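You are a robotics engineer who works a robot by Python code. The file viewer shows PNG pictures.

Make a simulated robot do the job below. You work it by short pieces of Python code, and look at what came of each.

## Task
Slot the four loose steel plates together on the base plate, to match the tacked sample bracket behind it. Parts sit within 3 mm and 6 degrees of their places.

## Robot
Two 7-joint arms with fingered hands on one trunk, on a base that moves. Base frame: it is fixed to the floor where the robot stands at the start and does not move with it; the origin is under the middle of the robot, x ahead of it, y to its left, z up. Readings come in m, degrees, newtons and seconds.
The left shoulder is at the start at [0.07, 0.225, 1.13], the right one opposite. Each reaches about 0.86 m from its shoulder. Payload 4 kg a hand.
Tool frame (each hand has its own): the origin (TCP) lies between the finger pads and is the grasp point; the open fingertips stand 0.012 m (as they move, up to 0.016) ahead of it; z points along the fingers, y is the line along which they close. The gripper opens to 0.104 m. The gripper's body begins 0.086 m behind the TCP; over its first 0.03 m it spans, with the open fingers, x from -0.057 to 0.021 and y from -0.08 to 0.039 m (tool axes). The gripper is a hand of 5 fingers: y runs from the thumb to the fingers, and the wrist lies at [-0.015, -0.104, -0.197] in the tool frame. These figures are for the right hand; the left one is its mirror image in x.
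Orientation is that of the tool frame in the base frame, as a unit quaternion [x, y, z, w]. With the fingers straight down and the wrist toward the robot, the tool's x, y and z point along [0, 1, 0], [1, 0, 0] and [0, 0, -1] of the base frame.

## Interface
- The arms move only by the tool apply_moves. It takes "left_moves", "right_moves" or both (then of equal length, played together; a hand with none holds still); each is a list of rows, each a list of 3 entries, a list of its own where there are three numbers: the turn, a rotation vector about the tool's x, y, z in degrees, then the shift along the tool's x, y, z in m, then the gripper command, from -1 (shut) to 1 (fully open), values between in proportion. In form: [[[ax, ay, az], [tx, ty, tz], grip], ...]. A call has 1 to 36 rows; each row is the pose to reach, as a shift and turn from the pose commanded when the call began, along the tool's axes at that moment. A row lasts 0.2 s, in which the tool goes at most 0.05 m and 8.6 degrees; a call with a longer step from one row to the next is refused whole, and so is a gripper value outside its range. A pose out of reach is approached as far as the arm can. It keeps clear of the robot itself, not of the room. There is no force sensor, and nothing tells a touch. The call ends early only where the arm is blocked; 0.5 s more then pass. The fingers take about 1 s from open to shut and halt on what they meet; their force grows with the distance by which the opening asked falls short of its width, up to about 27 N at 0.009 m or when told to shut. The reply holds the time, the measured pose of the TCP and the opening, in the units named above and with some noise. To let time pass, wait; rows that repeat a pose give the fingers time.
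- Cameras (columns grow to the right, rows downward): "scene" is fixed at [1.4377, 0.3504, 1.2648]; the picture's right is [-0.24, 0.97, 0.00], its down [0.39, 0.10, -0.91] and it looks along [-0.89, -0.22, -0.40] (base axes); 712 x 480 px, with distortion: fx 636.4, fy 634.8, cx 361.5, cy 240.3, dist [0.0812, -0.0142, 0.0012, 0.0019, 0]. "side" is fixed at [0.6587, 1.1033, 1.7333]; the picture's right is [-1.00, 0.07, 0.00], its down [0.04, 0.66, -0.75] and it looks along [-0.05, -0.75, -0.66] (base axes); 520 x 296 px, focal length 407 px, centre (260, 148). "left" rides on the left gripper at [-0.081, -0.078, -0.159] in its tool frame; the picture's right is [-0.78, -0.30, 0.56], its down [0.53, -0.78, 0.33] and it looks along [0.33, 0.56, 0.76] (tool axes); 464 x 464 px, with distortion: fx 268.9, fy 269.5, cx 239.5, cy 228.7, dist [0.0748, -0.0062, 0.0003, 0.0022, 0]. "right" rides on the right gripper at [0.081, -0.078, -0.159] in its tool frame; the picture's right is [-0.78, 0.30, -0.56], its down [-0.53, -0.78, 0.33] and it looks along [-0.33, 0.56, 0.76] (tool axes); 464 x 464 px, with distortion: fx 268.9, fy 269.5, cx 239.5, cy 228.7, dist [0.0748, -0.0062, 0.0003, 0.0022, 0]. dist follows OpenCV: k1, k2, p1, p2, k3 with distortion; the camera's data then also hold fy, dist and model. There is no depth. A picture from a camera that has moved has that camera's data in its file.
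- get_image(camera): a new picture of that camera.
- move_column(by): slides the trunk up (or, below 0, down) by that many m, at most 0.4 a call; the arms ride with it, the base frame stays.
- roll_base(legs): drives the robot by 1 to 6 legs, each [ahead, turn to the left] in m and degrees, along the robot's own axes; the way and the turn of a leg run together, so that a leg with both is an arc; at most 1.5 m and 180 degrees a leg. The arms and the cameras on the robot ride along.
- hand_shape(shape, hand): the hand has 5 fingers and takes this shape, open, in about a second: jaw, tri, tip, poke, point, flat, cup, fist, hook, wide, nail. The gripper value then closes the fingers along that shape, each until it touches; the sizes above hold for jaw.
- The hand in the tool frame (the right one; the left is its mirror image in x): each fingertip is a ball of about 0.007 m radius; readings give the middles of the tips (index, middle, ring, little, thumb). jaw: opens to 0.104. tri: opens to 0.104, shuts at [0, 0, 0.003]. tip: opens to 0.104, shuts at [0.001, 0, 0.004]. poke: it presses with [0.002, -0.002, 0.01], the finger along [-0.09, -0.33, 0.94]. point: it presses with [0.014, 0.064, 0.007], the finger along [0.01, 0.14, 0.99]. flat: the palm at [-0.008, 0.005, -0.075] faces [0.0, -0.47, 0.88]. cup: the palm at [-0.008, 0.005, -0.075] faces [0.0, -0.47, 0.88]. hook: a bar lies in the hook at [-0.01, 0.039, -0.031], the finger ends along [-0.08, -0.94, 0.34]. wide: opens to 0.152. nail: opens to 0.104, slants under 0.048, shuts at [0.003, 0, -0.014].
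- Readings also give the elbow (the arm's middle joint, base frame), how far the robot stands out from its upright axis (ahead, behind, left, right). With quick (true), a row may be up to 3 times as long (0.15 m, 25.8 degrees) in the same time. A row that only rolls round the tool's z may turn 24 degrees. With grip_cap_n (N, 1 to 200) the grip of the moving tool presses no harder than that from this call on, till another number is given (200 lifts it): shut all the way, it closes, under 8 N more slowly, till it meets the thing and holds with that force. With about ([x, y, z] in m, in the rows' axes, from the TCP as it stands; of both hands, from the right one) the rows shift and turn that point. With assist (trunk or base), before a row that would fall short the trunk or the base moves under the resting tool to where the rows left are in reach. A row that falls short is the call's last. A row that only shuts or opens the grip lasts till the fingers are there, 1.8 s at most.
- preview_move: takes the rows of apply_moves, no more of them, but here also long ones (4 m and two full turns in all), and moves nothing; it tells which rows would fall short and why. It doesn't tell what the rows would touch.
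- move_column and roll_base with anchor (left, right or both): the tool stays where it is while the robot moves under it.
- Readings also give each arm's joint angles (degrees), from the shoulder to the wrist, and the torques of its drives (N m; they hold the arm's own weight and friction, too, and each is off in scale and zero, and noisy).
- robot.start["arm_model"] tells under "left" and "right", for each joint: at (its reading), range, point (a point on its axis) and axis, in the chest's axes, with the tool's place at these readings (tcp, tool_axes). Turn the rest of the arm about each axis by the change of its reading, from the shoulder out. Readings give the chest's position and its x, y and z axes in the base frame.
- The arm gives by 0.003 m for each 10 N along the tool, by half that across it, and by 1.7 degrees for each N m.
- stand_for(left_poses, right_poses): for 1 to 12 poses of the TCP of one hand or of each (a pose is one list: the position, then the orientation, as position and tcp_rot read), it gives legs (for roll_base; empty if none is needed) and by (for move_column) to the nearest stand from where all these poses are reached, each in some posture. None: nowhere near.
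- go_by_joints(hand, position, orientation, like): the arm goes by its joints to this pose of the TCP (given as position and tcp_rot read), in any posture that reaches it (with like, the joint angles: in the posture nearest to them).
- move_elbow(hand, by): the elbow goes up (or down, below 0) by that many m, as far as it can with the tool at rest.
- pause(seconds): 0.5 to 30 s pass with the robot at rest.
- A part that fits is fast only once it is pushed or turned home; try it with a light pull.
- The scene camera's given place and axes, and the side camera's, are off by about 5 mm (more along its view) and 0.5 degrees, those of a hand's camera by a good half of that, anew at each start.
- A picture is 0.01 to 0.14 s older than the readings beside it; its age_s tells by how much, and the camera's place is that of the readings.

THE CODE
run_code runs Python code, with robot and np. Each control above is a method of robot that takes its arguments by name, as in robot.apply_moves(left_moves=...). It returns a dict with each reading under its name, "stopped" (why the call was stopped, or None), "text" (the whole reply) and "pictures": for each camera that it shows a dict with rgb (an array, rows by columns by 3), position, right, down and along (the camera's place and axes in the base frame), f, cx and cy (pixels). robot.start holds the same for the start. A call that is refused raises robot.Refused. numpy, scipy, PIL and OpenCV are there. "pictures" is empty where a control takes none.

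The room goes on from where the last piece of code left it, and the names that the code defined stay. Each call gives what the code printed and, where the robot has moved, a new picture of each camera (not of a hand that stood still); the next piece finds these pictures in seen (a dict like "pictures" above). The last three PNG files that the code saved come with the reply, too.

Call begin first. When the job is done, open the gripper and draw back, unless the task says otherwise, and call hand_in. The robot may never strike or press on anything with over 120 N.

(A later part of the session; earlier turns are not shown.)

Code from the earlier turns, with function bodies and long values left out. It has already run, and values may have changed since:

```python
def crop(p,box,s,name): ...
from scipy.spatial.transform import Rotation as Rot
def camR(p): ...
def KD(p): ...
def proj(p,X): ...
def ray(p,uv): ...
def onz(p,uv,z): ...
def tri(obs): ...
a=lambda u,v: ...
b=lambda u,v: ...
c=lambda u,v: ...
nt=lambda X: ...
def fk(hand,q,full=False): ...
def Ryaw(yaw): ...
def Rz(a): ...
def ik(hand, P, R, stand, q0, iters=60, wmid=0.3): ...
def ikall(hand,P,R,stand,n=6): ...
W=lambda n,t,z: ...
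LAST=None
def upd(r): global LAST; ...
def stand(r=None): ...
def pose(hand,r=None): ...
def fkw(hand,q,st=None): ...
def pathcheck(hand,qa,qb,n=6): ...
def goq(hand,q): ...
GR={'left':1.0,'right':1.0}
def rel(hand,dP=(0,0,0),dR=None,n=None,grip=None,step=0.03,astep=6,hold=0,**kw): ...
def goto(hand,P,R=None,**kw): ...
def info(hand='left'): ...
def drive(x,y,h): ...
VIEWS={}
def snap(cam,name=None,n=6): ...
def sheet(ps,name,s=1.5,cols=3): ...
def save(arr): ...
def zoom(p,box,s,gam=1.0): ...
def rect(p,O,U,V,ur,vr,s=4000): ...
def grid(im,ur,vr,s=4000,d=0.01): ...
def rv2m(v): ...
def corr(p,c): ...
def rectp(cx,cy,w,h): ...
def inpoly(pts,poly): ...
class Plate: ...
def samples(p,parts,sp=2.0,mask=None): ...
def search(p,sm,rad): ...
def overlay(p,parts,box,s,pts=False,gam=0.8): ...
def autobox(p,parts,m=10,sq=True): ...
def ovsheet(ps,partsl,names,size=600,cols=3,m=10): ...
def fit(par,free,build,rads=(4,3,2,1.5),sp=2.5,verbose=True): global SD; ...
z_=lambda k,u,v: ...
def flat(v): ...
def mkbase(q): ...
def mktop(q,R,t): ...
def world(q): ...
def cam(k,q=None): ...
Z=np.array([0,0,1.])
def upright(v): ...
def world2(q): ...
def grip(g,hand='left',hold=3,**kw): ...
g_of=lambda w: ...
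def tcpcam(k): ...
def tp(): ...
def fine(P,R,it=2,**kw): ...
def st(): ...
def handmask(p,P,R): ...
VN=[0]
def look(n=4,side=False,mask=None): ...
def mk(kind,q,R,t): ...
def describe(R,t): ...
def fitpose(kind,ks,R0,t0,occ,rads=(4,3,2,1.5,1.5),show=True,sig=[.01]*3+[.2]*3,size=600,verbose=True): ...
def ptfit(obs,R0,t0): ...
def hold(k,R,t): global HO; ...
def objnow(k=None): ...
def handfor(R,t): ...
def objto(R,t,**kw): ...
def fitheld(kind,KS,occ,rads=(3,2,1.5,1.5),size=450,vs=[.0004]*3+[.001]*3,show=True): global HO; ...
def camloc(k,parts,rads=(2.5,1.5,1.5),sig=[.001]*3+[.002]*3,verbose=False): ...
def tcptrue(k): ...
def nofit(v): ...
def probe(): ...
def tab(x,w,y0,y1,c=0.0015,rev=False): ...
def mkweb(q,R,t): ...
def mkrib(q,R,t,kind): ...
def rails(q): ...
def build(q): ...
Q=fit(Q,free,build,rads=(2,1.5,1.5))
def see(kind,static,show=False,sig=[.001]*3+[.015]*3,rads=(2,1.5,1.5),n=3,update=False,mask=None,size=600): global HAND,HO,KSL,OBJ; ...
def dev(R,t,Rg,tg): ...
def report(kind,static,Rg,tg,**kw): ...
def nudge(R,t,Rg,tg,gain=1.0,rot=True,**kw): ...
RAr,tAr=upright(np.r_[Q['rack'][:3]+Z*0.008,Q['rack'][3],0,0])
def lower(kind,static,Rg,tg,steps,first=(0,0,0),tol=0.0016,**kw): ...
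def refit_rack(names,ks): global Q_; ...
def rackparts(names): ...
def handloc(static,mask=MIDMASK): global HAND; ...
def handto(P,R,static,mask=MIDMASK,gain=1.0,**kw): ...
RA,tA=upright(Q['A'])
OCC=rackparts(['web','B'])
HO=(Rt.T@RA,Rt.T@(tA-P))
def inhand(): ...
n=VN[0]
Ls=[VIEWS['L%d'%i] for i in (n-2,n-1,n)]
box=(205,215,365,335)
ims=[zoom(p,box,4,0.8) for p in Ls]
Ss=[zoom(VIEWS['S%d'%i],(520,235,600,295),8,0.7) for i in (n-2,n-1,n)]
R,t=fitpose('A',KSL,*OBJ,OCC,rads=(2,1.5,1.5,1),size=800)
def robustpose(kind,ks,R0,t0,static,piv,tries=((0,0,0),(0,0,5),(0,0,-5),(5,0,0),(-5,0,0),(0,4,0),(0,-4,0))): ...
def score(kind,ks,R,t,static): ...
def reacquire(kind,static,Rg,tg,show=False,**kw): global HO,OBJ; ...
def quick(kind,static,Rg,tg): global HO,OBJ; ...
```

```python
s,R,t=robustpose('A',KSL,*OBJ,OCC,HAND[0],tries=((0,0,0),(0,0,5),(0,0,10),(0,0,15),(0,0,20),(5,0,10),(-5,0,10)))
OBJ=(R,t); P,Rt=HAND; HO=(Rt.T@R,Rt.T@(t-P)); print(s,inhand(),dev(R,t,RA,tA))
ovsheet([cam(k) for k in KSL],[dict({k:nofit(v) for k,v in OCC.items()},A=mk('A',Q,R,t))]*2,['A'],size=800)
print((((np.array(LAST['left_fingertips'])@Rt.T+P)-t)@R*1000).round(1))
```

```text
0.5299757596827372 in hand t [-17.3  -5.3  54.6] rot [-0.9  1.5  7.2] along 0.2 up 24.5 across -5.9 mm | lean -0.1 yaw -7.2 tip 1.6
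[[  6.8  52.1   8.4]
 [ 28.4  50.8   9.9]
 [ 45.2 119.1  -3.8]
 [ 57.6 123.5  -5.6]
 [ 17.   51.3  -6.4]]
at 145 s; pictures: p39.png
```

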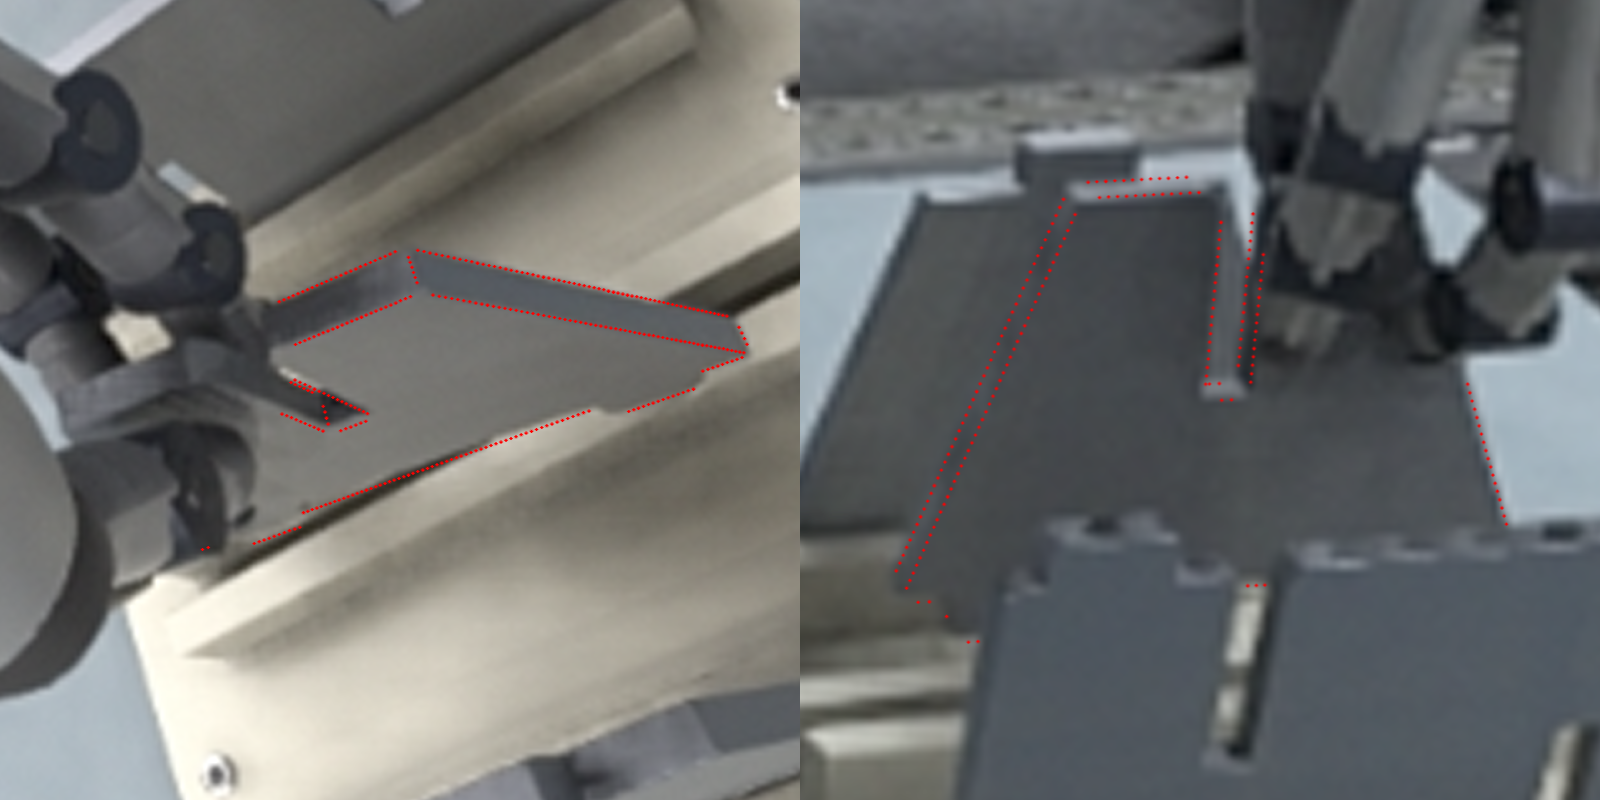

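```python
for i in range(3):
    upd(robot.pause(seconds=1.0)); quick('A',OCC,RA,tA)
for i in range(2):
    rel('left',Z*0.008,n=3); quick('A',OCC,RA,tA)
```

```text
145.8 sc 0.29 in hand t [-14.5  -6.   54.1] rot [ 1.6  2.4 -0.8] 0.001 [[-7.8, 6.5, 3.9], [9.2, 5.2, 2.3], [-4.7, -9.1, 3.0]]
146.8 sc 0.35 in hand t [-11.1  -5.5  55.3] rot [ 1.   5.5 -5.2] 0.0016 [[-7.0, 8.3, 4.6], [7.6, 6.1, 2.2], [-3.4, -7.4, 1.8]]
147.8 sc 0.38 in hand t [-9.1 -4.3 59. ] rot [ 1.5  8.  -4.5] 0.0012 [[-7.0, 8.3, 4.6], [9.2, 6.6, 3.3], [-1.0, -8.0, 3.3]]
148.8 sc 0.47 in hand t [-9.5 -6.4 56.7] rot [ 5.1  9.9 -0.5] 0.0017 [[-8.2, 7.0, 3.9], [9.2, 6.6, 3.3], [0.9, -8.0, 1.4]]
149.9 sc 0.29 in hand t [-6.9 -9.1 56.8] rot [ 9.5 10.9  1. ] 0.0011 [[-7.8, 6.3, 4.3], [8.6, 7.5, 3.7], [2.6, -8.4, 1.7]]
at 150 s; pictures: scene, left, side
```

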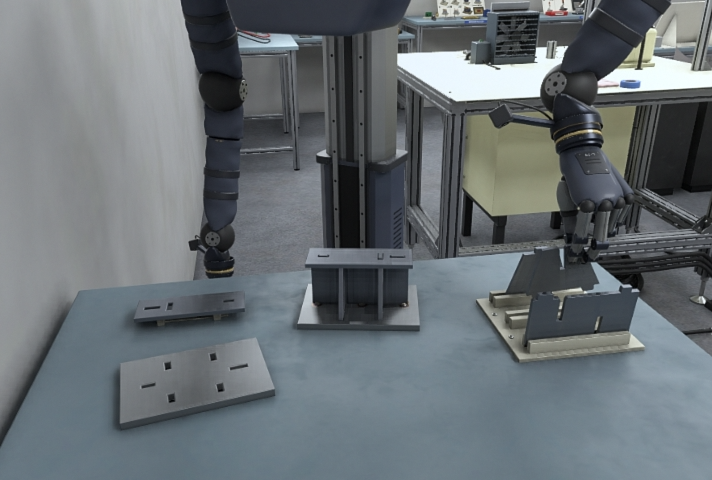

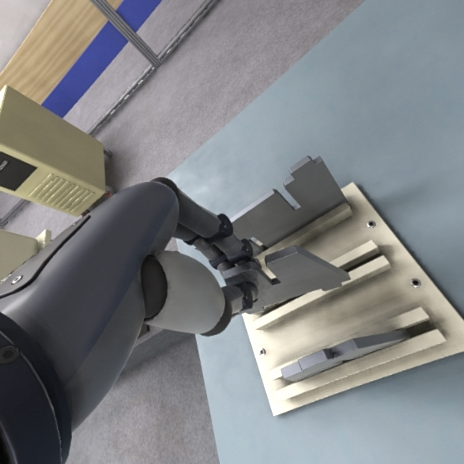

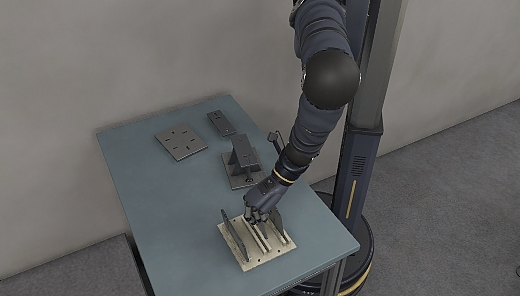

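```python
def track(kind,static,Rg,tg,show=False,thr=0.45,n=1,size=700):
    global HO,OBJ
    R,t,R0,t0=see(kind,static,sig=[.002]*3+[.06]*3,rads=(4,3,2,1.5),n=n); s=score(kind,KSL,R,t,static)
    for rnd in range(2):
        if s>=thr: break
        s2,R2,t2=robustpose(kind,KSL,*((R0,t0) if rnd==0 else (R,t)),static,HAND[0],tries=((0,0,0),(0,0,5),(0,0,-5),(5,0,0),(-5,0,0),(0,5,0),(0,-5,0),(0,0,10),(0,0,-10),(-5,5,0),(5,-5,0),(-5,5,-5),(-5,5,5)))
        if s2>s: s,R,t=s2,R2,t2
    OBJ=(R,t); P,Rt=HAND; HO=(Rt.T@R,Rt.T@(t-P)); print('%.1f sc %.2f'%(LAST['time'],s),dev(R,t,Rg,tg),'|',inhand())
    if show: ovsheet([cam(k) for k in KSL],[dict({k:nofit(v) for k,v in static.items()},**{kind:mk(kind,Q,R,t)})]*2,[kind],size=size)
    return R,t
def tipsin():
    P,Rt=HAND;R,t=OBJ; print('tips',(((np.array(LAST['left_fingertips'])@Rt.T+P)-t)@R*1000).round(1).tolist(),LAST['left_grip_width'])
track('A',OCC,RAr,tAr); tipsin()
grip(-1,hold=0,grip_cap_n=200)
track('A',OCC,RAr,tAr,show=True); tipsin()
```

```text
149.9 sc 0.48 along 10.6 up 36.7 across -7.7 mm | lean 5.5 yaw -5.0 tip 10.1 | in hand t [-7.5 -7.9 57. ] rot [ 5.1 10.2  5. ]
tips [[10.1, 52.9, 9.0], [26.4, 50.6, 8.9], [53.2, 114.6, -11.8], [66.3, 116.9, -13.6], [19.4, 52.4, -6.6]] 0.0011
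150.6 sc 0.58 along 18.1 up 37.3 across -9.0 mm | lean 5.2 yaw -16.0 tip 13.2 | in hand t [-0.2 -9.3 56.4] rot [ 4.9 13.3 16. ]
tips [[5.0, 56.2, 7.5], [24.3, 49.9, 7.7], [50.3, 111.7, -15.7], [63.2, 114.4, -21.3], [18.3, 51.2, -7.3]] 0.0002
at 151 s; pictures: scene, side, p40.png
```

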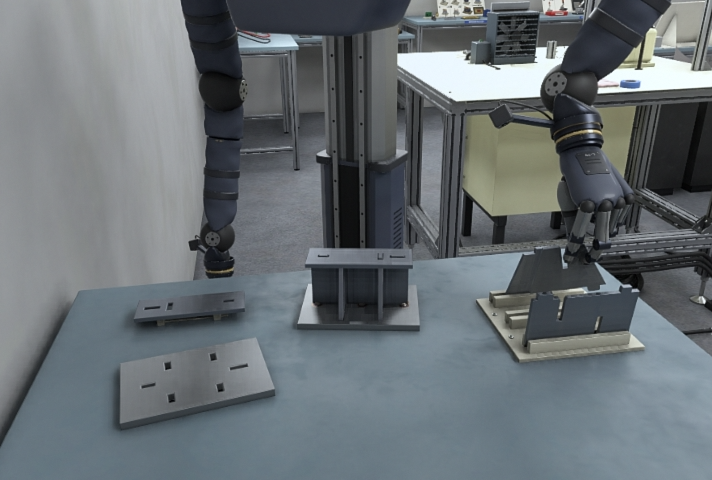

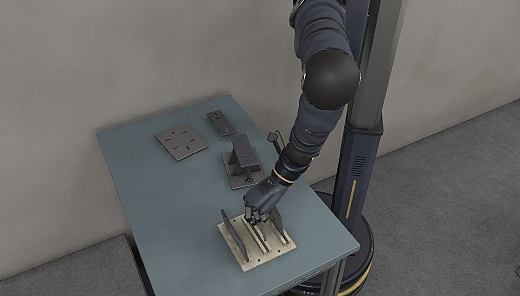

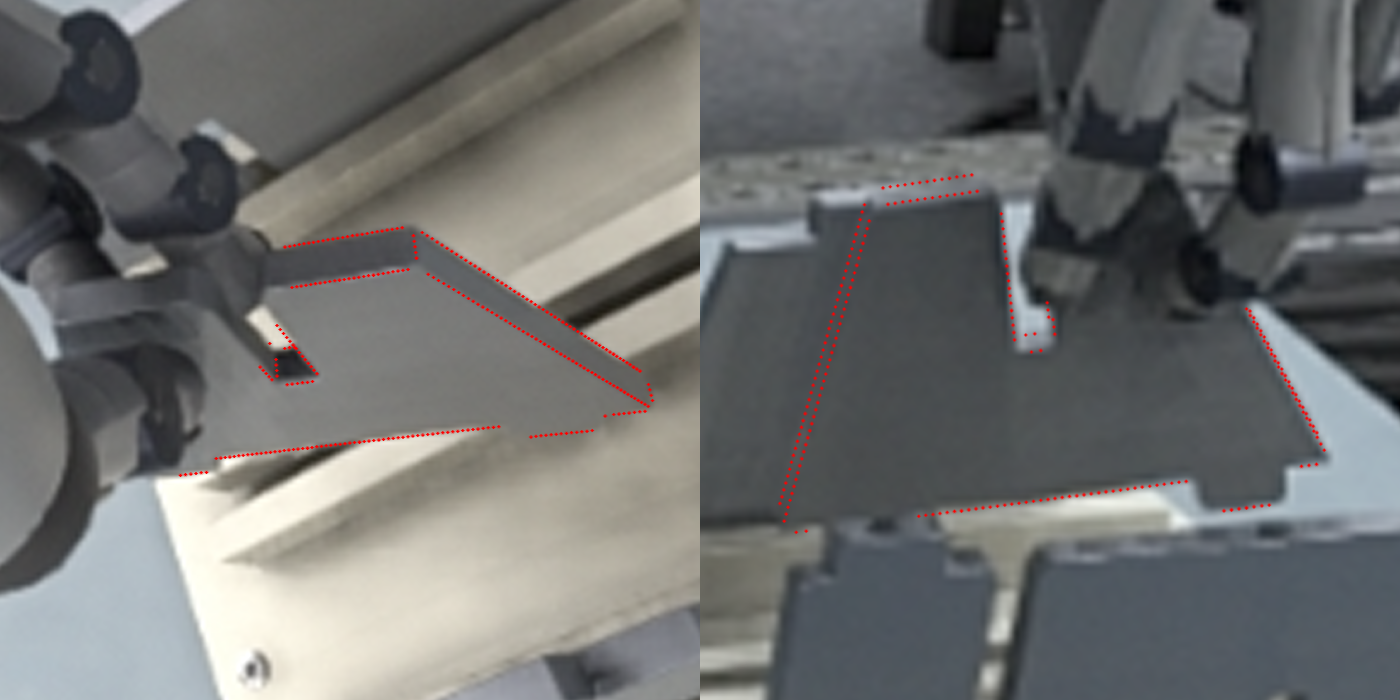

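```python
def tabs(R,t,Rg,tg,xs=(-.0345,.0345),y=-.008): return np.array([Rg.T@(t+R@np.array([x,y,0])-tg) for x in xs])+np.array([0,.008,0])
Rgoal=RAr@rv2m(np.radians([0,0,8]))
nudge(*OBJ,Rgoal,tAr+RAr@np.array([0.008,0.026,0]),step=0.008,astep=4)
track('A',OCC,RAr,tAr,show=True); tipsin(); print((tabs(*OBJ,RAr,tAr)*1000).round(1))
```

```text
152.1 sc 0.51 along 11.6 up 23.8 across 0.7 mm | lean 3.3 yaw 4.4 tip 10.9 | in hand t [ 3.  -9.8 58.3] rot [ 7.9 16.7 11.6]
tips [[8.7, 56.5, 8.3], [23.9, 51.3, 7.4], [54.5, 110.7, -18.7], [67.9, 112.5, -23.4], [16.1, 54.0, -7.2]] 0.0002
[[-20.7  17.4   2.6]
 [ 46.9  30.6  -2.3]]
at 152 s; pictures: scene, left, side, p41.png
```

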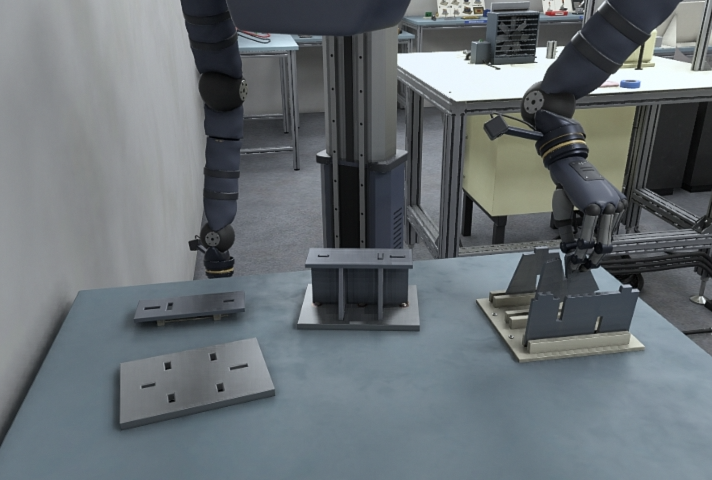

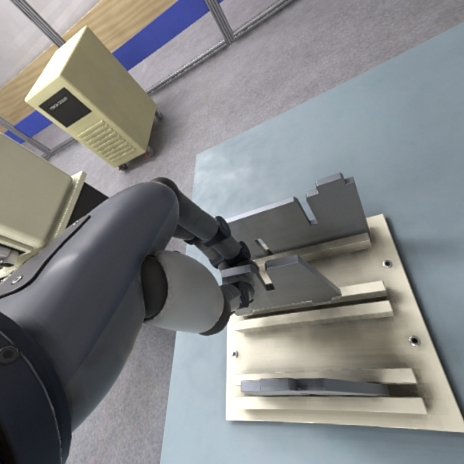

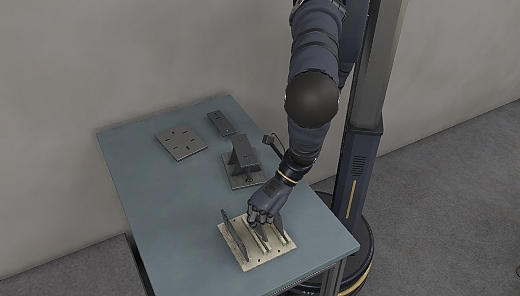

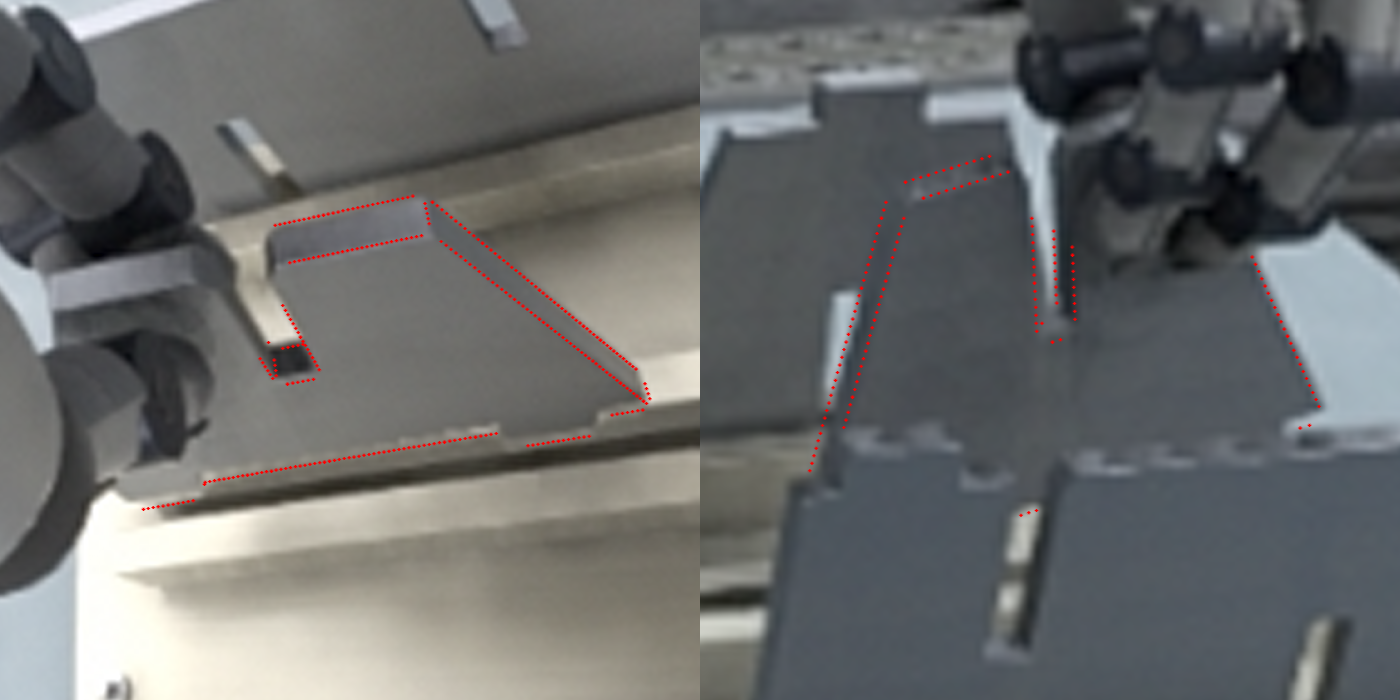

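```python
def path(wps,grip=None,**kw):
    """waypoints (world shift, world turn) from the commanded pose"""
    P,R=pose('left')
    if grip is not None: GR['left']=grip
    rows=[[list(map(float,R.T@Rot.from_matrix(dR).as_rotvec(degrees=True))),list(map(float,R.T@np.array(d))),float(GR['left'])] for d,dR in wps]
    return upd(robot.apply_moves(left_moves=rows,**kw))
def polish(kind,static):
    global OBJ,HO
    s,R,t=robustpose(kind,KSL,*OBJ,static,HAND[0],tries=((0,0,0),(2,0,0),(-2,0,0),(0,0,2),(0,0,-2)))
    if s>score(kind,KSL,*OBJ,static): OBJ=(R,t); P,Rt=HAND; HO=(Rt.T@R,Rt.T@(t-P))
    return s
for i in range(3):
    s=polish('A',OCC); R,t=OBJ; tb=tabs(R,t,RAr,tAr); e=Rot.from_matrix(RAr.T@R).as_rotvec(degrees=True); print('  %.2f'%s,(tb*1000).round(1).tolist(),e.round(1))
    if tb[0,1]<0.012: break
    dR=rv2m(RAr@np.radians([-e[0]*0.5,-e[1]*0.7,0])); X=tAr+RAr@(tb[0]-[0,.008,0]); P=HAND[0]
    d=X+dR@(P-X)-P-RAr[:,2]*tb[0,2]
    path([(d+Z*0.0005,dR),(d-Z*0.003,dR),(d-Z*0.006,dR)] if tb[0,1]>0.0168 else [(d+Z*0.003,dR),(d+Z*0.003,dR),(d-Z*0.003,dR)])
    track('A',OCC,RAr,tAr,show=True)
print((tabs(*OBJ,RAr,tAr)*1000).round(1)); tipsin()
```

```text
0.55 [[-19.8, 17.5, 3.8], [47.4, 31.5, -2.9]] [ 2.4  5.9 11.6]
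153.0 sc 0.58 along 6.4 up 21.1 across 0.4 mm | lean 2.0 yaw 9.2 tip 8.1 | in hand t [-2.6 -8.8 57.3] rot [ 8.1 14.5  2.4]
  0.58 [[-26.2, 16.2, 5.4], [41.2, 26.1, -5.4]] [2.  9.2 8.1]
154.1 sc 0.23 along 8.0 up 11.6 across -2.6 mm | lean 4.8 yaw 3.4 tip 7.6 | in hand t [-0.7 -8.9 62.6] rot [12.  14.4  1.6]
  0.21 [[-25.1, 7.0, -1.4], [43.2, 16.3, -5.1]] [4.8 3.4 7.6]
[[-25.1   7.   -1.4]
 [ 43.2  16.3  -5.1]]
tips [[6.8, 60.5, 7.3], [25.8, 58.8, -6.6], [55.4, 115.1, -22.1], [69.3, 117.3, -24.9], [4.2, 60.7, -9.9]] 0.0002
at 154 s; pictures: scene, left, side, p42.png, p43.png
```

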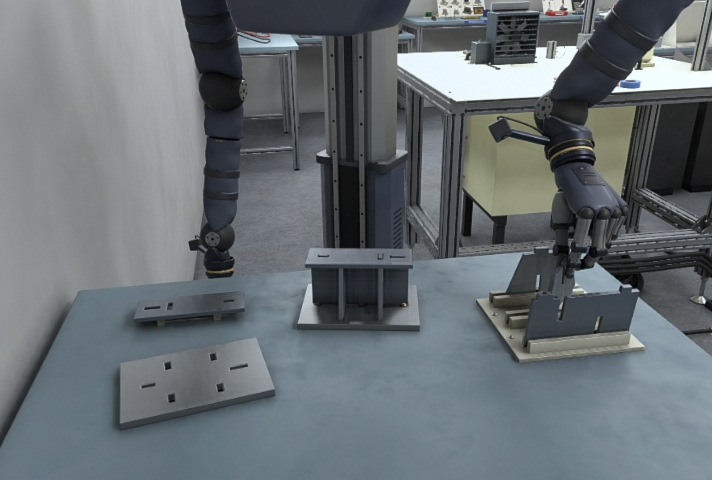

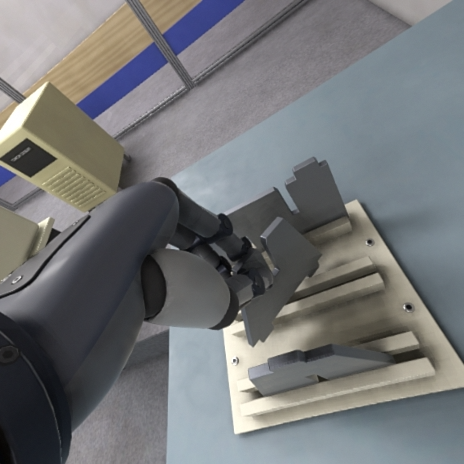

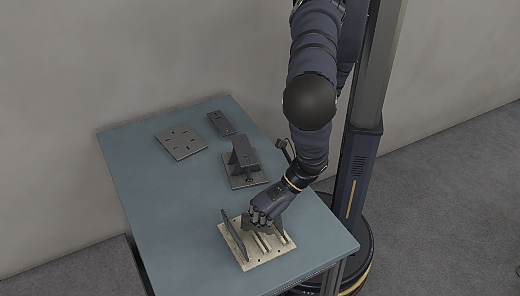

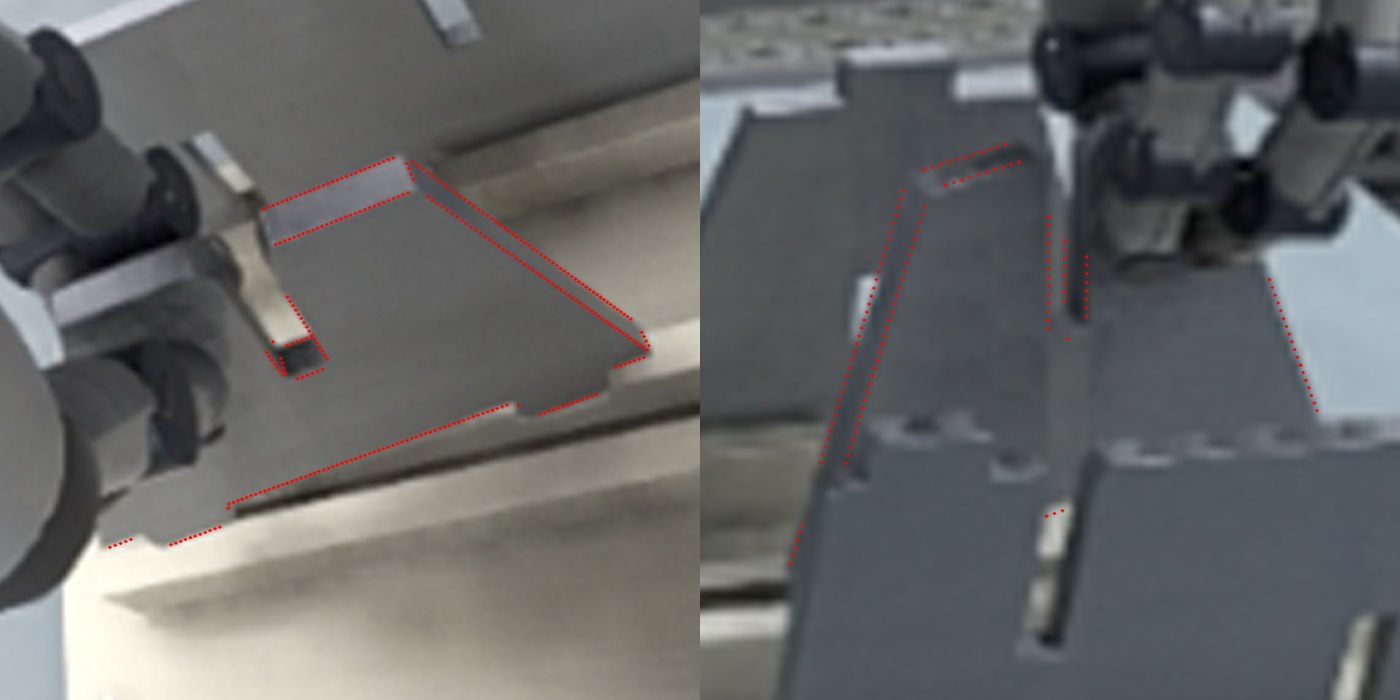

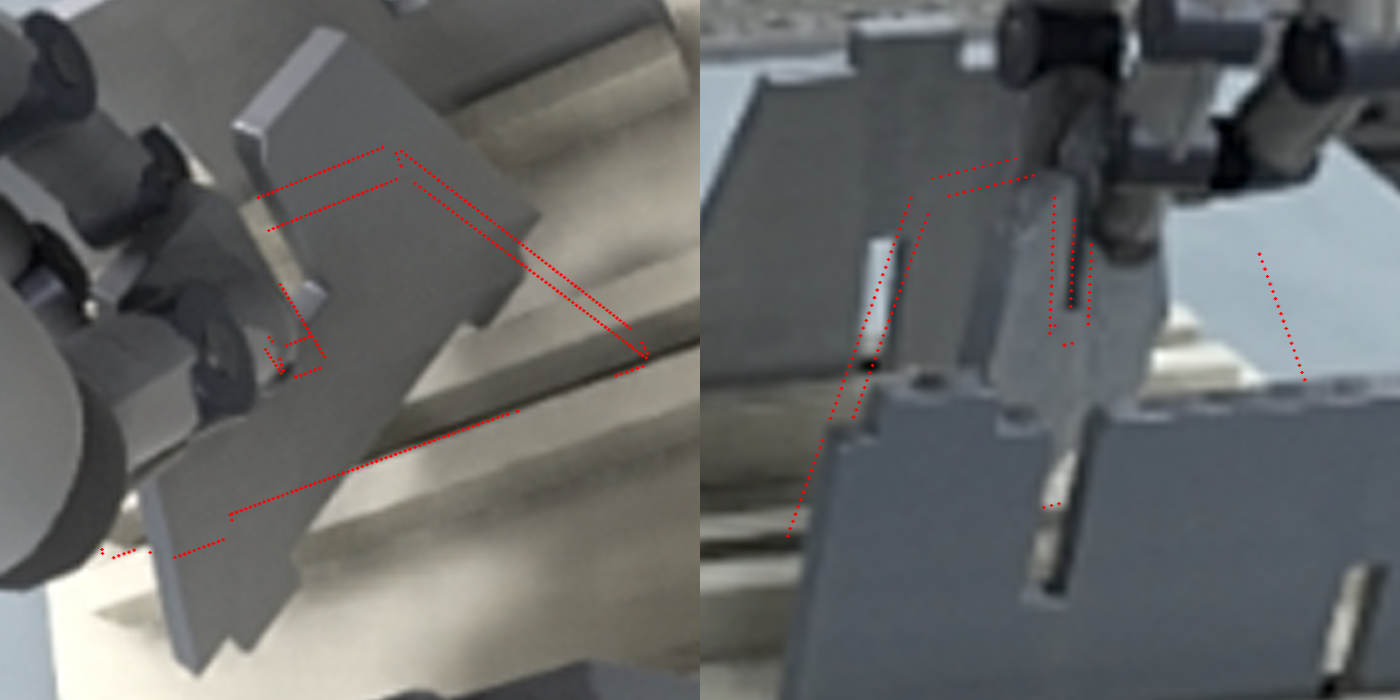

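```python
print(LAST['left_fingertips'],LAST['left_grip_width'])
ks=look(n=5,side=True)
save(np.hstack([zoom(VIEWS[ks[0]],(200,200,350,360),6,0.8),zoom(VIEWS[ks[1]],(520,230,620,336.7),9,0.7)[:960]]))
save(zoom(VIEWS[ks[2]],(210,185,305,275),9,0.7))
```

```text
[[-0.0092, 0.0108, 0.0052], [0.0096, -0.0021, -0.0007], [0.0243, -0.0044, -0.0645], [0.0372, -0.0059, -0.0706], [-0.0117, -0.0061, 0.0021]] 0.0002
at 154 s; pictures: p44.png, p45.png
```

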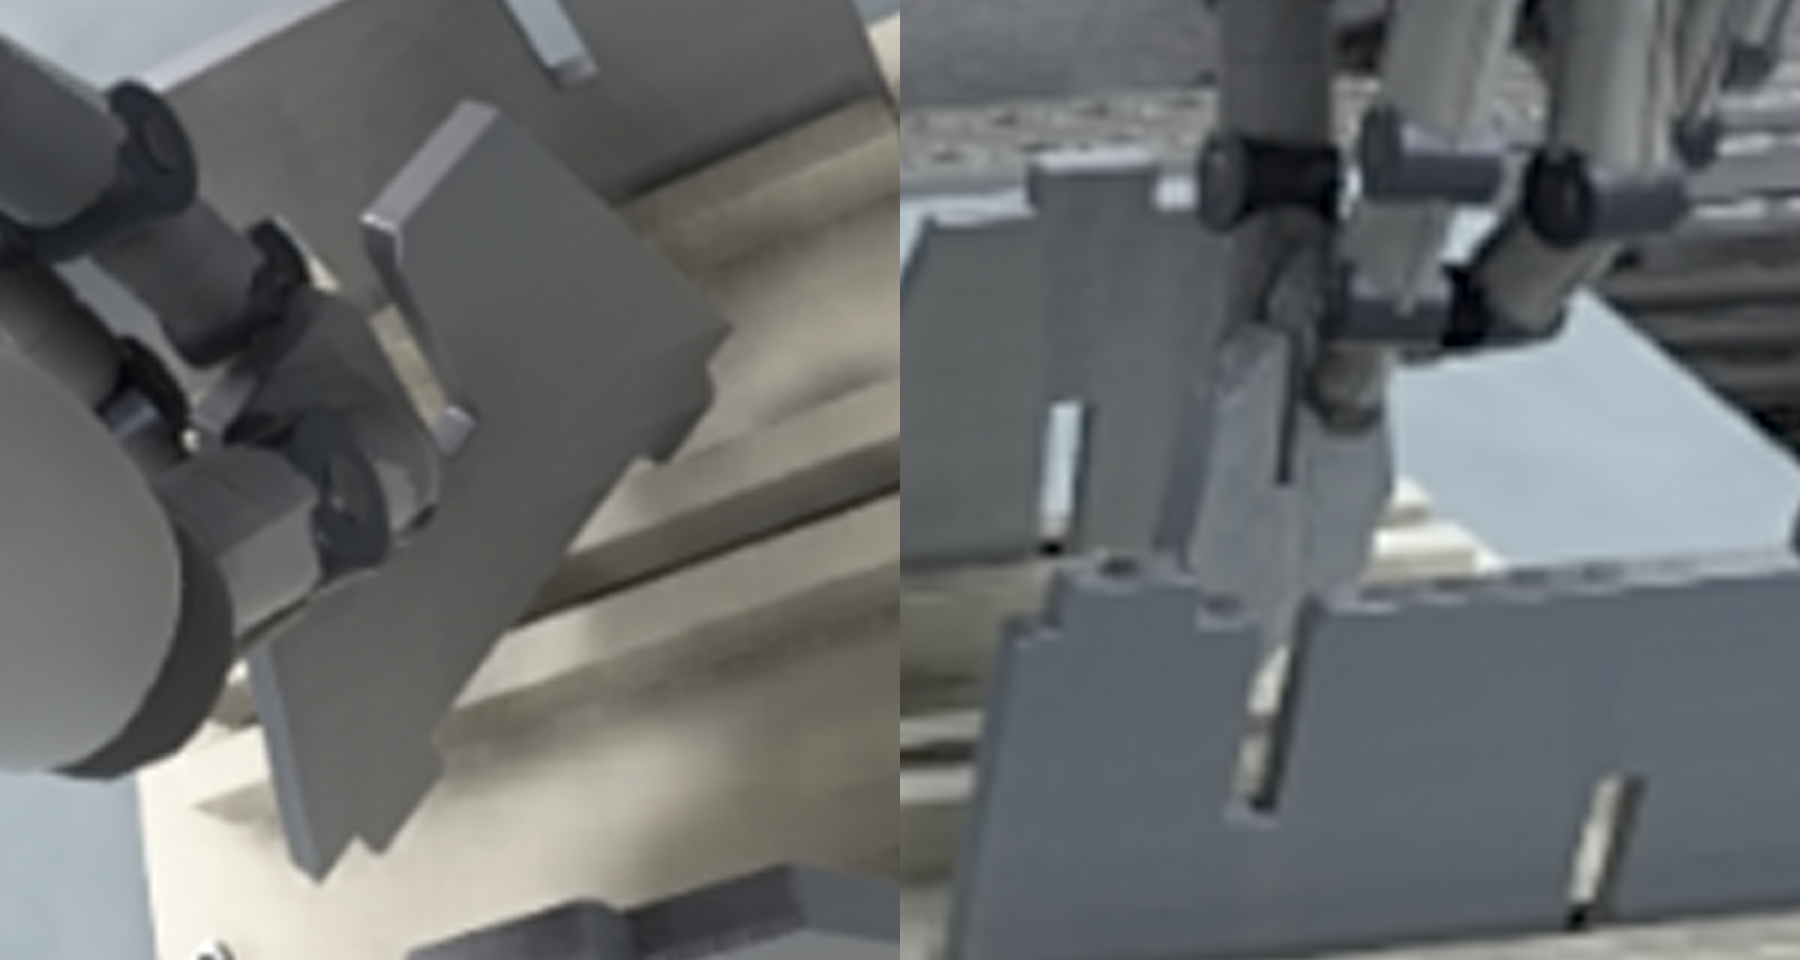

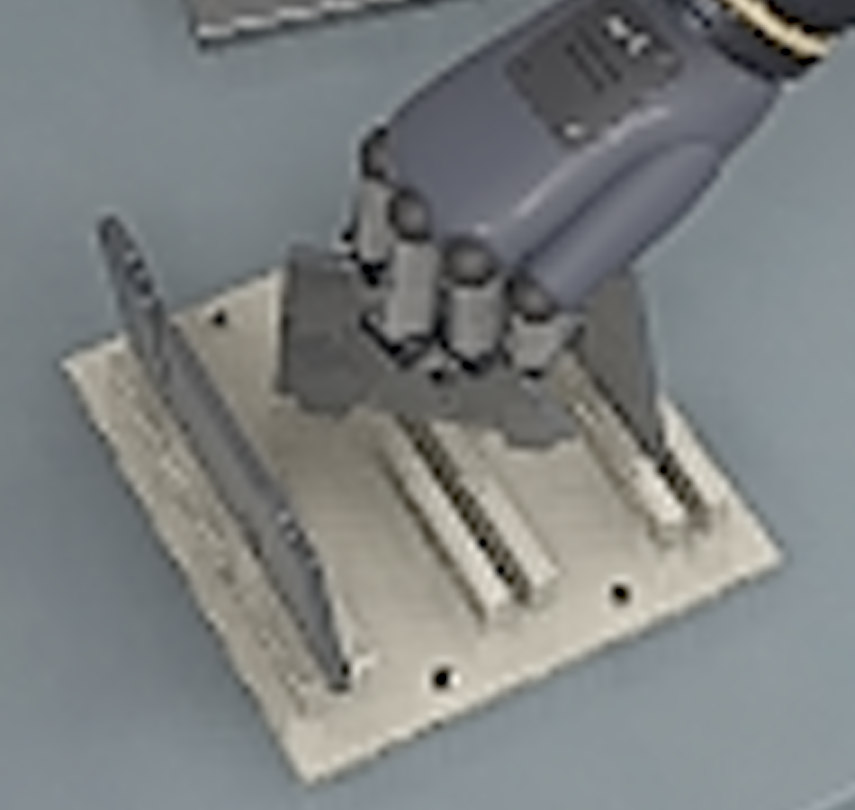

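```python
zl=lambda u,v:(200+u/6-.42,200+v/6-.42); zs=lambda u,v:(520+(u-900)/9-.44,230+v/9-.44)
KSL=ks[:2]; Q['v_'+ks[0]]=Q['v_L%d'%(VN[0]-1)]
obs=[(ks[0],(-.0256,.0705,.003),zl(465,100)),(ks[0],(-.0256,.0705,-.003),zl(497,110)),(ks[0],(-.0498,0,-.003),zl(733,325)),(ks[0],(.0498,0,-.003),zl(320,882)),(ks[0],(.0408,-.008,-.003),zl(381,856)),(ks[0],(-.028,-.008,-.003),zl(663,466)),(ks[0],(-.005,.0705,-.003),zl(400,228)),(ks[1],(0,.034,.003),zs(1285,488))]
R,t=ptfit(obs,Rz(40)@OBJ[0],OBJ[1]); print(dev(R,t,RAr,tAr))
R,t=fitpose('A',KSL,R,t,OCC,rads=(3,2,1.5,1.5),size=700); OBJ=(R,t); HAND=tcptrue(ks[0]); P,Rt=HAND; HO=(Rt.T@R,Rt.T@(t-P))
print(dev(R,t,RAr,tAr),inhand()); print(describe(R,t)); tipsin(); print((tabs(*OBJ,RAr,tAr)*1000).round(1))
```

```text
[-0.3 -0.8  0.9 -0.3 -0.  -0.1 -0.5  1.1 -0.1 -0.3  0.1 -0.4 -0.8  0.6 -0.7  1.2]
along 3.8 up 18.2 across -0.9 mm | lean 6.5 yaw 40.9 tip 11.1
n 296 wrms 0.21 inl 0.93
sd [0.2 0.2 0.3 4.  5.1 4.7]
along 3.8 up 16.5 across -0.4 mm | lean 7.0 yaw 40.7 tip 10.8 in hand t [-5.5 -6.5 58.5] rot [ 11.6  19.8 -35.7]
t [620.5 419.7 830.5] yaw 154.97 lean 2.80 tip 12.32
tips [[8.0, 55.1, 7.2], [31.4, 52.1, 7.7], [67.7, 106.6, 9.5], [80.6, 108.5, 15.6], [16.3, 53.8, -8.0]] 0.0002
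[[-20.8   9.3  20.1]
 [ 30.5  24.1 -23.7]]
at 154 s; pictures: p46.png
```

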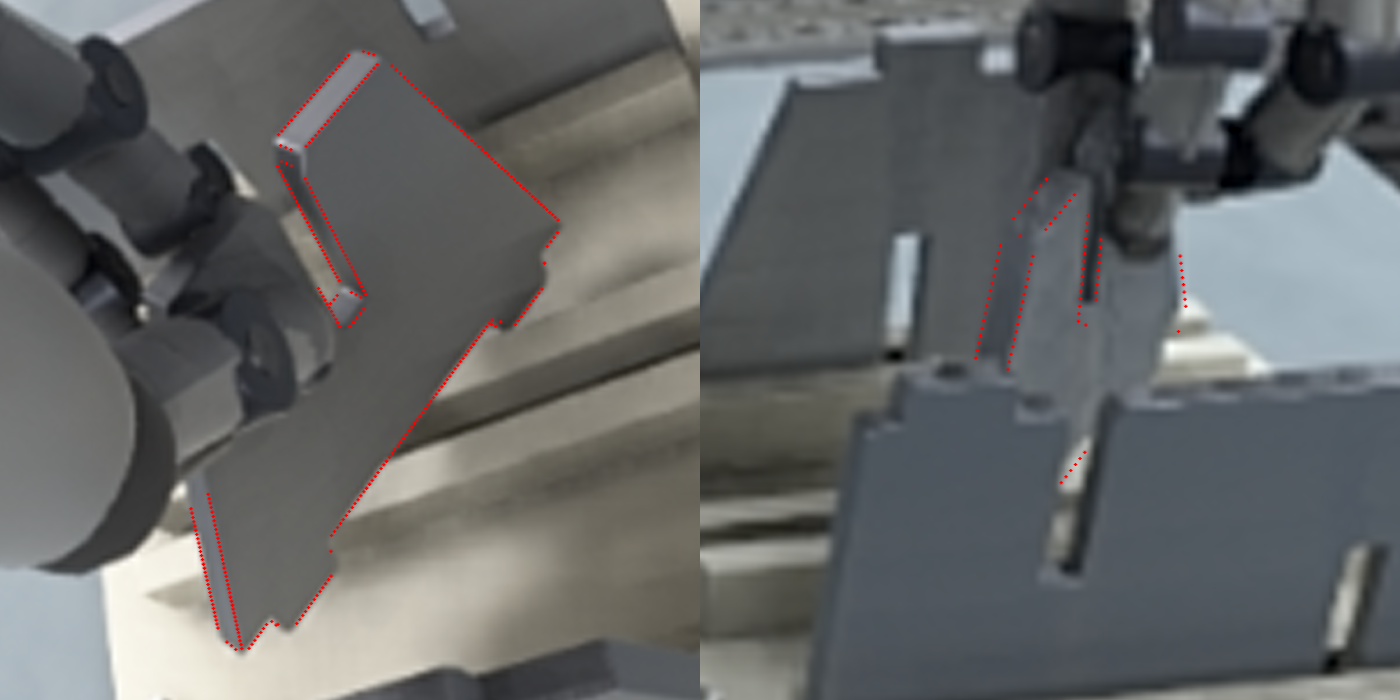

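```python
def swing(R,t,Rg,tg,n,pre=None):
    dR=Rot.from_matrix(Rg@R.T).as_rotvec(); P=HAND[0]; wps=[] if pre is None else [(np.array(pre),np.eye(3))]; pre=np.zeros(3) if pre is None else np.array(pre)
    for s in np.arange(1,n+1)/n:
        m=rv2m(dR*s); wps.append((t+pre+(tg-t-pre)*s+m@(P-t)-P,m))
    return path(wps)
Rgoal=RAr@rv2m(np.radians([0,0,8]))
swing(*OBJ,Rgoal,tAr+RAr@np.array([0.004,0.0255,0]),7,pre=Z*0.012)
track('A',OCC,RAr,tAr,show=True); tipsin(); print((tabs(*OBJ,RAr,tAr)*1000).round(1)); info(); print(LAST['left_fingertips'])
```

```text
156.8 sc 0.31 along 7.6 up 20.9 across -0.2 mm | lean -10.4 yaw -0.2 tip -0.2 | in hand t [-0.4 -8.7 62.2] rot [ -0.9  13.9 -31.8]
tips [[12.3, 64.2, 0.2], [11.6, 55.3, 21.4], [46.4, 117.5, 26.7], [59.2, 120.4, 32.6], [18.9, 65.0, 33.1]] 0.0002
[[-26.9  21.2   1.1]
 [ 42.1  20.9   1.3]]
left p [0.6173 0.4308 0.8957] nt [0.7401 0.1373] yaw -8.1 z [ 0.183 -0.168 -0.969] q [45.6, 100.5, -138.4, 110.9, -89.7, -50.5, 172.4] elb [0.68 0.29 1.37] w 0.0002
[[-0.0051, -0.0118, -0.0029], [0.0074, 0.0062, 0.0042], [0.0243, -0.0044, -0.0645], [0.0372, -0.0059, -0.0706], [0.0173, 0.0128, -0.0078]]
at 157 s; pictures: scene, left, side, p47.png
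```

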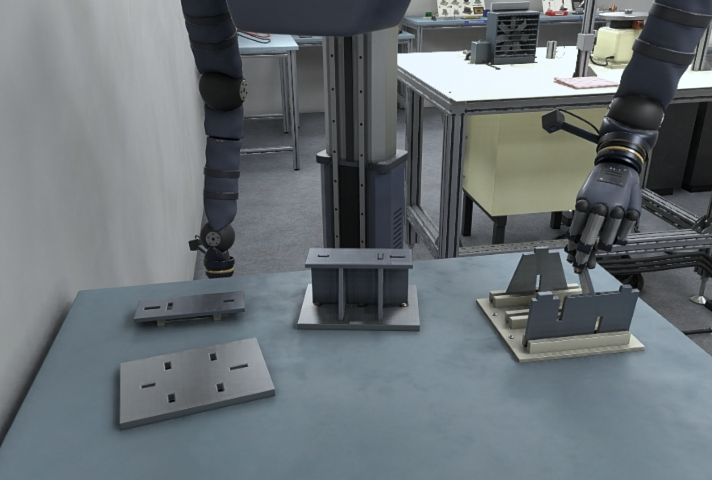

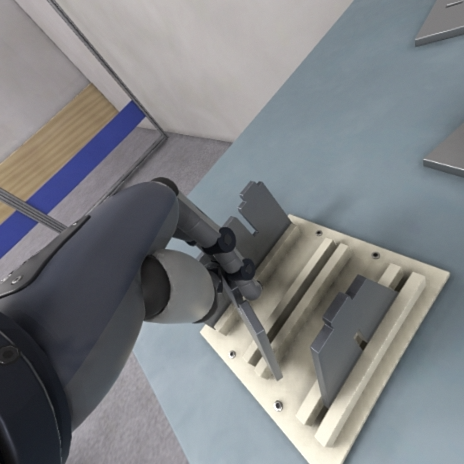

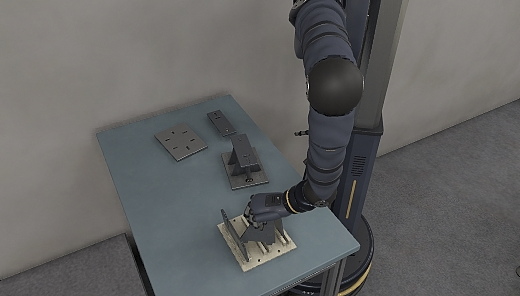

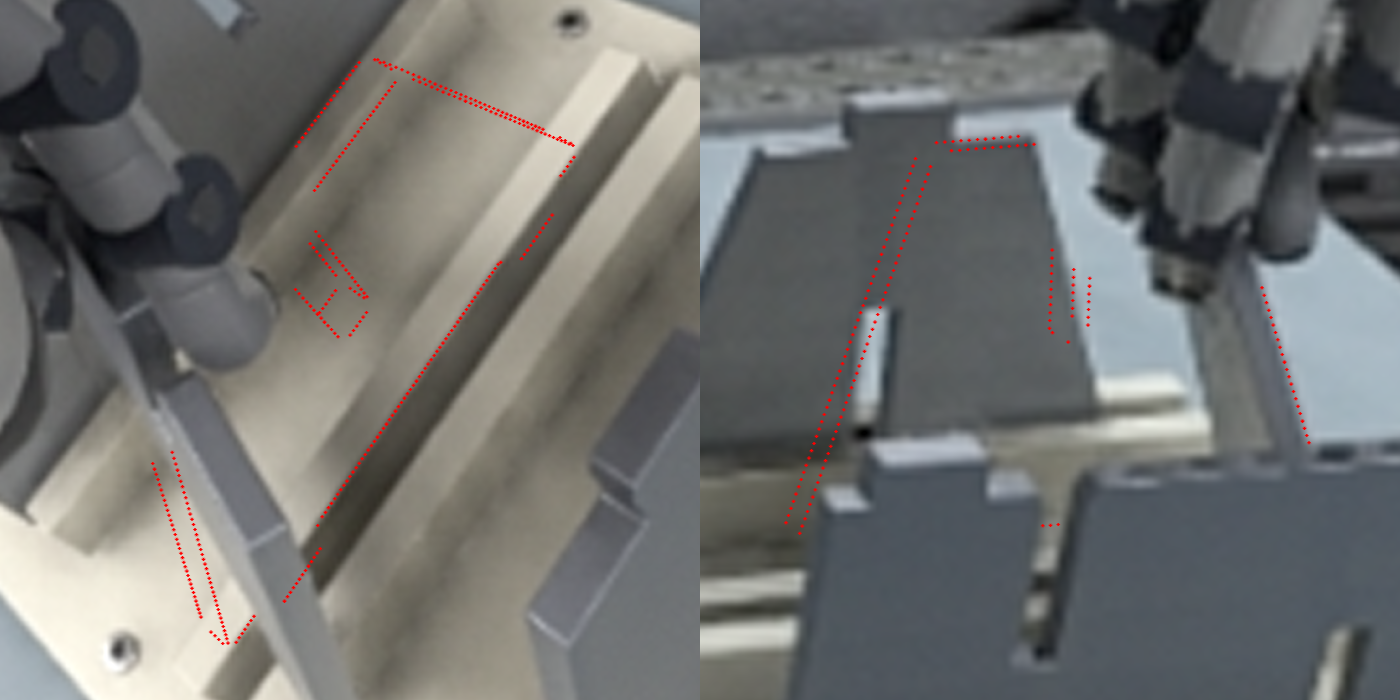

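```python
ks=look(n=5,side=True)
save(np.hstack([zoom(VIEWS[ks[0]],(170,220,330,400),5.5,0.8),zoom(VIEWS[ks[1]],(530,220,640,330),9,0.7)[:990]]))
save(zoom(VIEWS[ks[2]],(210,185,305,275),9,0.7)); print(LAST['text'])
```

```text
time: 156.8
left_position: [0.6173, 0.4308, 0.8957]
left_tcp_rot: [0.754, 0.645, 0.015, 0.124]
left_grip_width: 0.0002
left_shape: tri
left_fingertips: [[-0.0051, -0.0118, -0.0029], [0.0074, 0.0062, 0.0042], [0.0243, -0.0044, -0.0645], [0.0372, -0.0059, -0.0706], [0.0173, 0.0128, -0.0078]]
left_joint angles: [45.6, 100.5, -138.4, 110.9, -89.7, -50.5, 172.4]
left_joint torques: [-1.75, 9.92, 1.12, 1.1, -0.13, -1.37, 0.16]
left_elbow: [0.498, 0.5453, 1.3698]
left hand out of reach, approached as far as the arm can: row 8 (row 8: joint 7 at its end (1 is at the shoulder); short by 0.002 m and 3.0 degrees)
right_position: [0.3657, -0.2843, 0.5222]
right_tcp_rot: [-0.409, 0.824, -0.301, 0.251]
right_grip_width: 0.1039
right_shape: jaw
right_fingertips: [[0.0052, 0.0583, 0.0033], [-0.0113, 0.0588, 0.0039], [-0.0279, 0.0592, -0.0003], [-0.0431, 0.0568, -0.0193], [-0.0001, -0.0589, 0.0019]]
right_joint angles: [-23.2, 9.5, -11.4, 38.2, -99.5, 7.3, -44.2]
right_joint torques: [-3.45, 1.68, -0.64, 1.35, 0.16, -0.07, 0.07]
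right_elbow: [0.2433, -0.2445, 1.04]
left joints allow a turn about the tool's z of: [0.0, -80.0]
trunk travel left (down, up): [-0.843, 0.097]
robot x, y, heading: [0.3467, 0.015, -13.2]
stands out: [0.27, 0.27, 0.616, 0.336]
chest position: [0.3482, 0.0136, 1.3467]
chest axes: [[0.9732, -0.23, 0.0], [0.23, 0.9732, -0.0002], [0.0, 0.0002, 1.0]]
at 157 s; pictures: p48.png, p49.png
```

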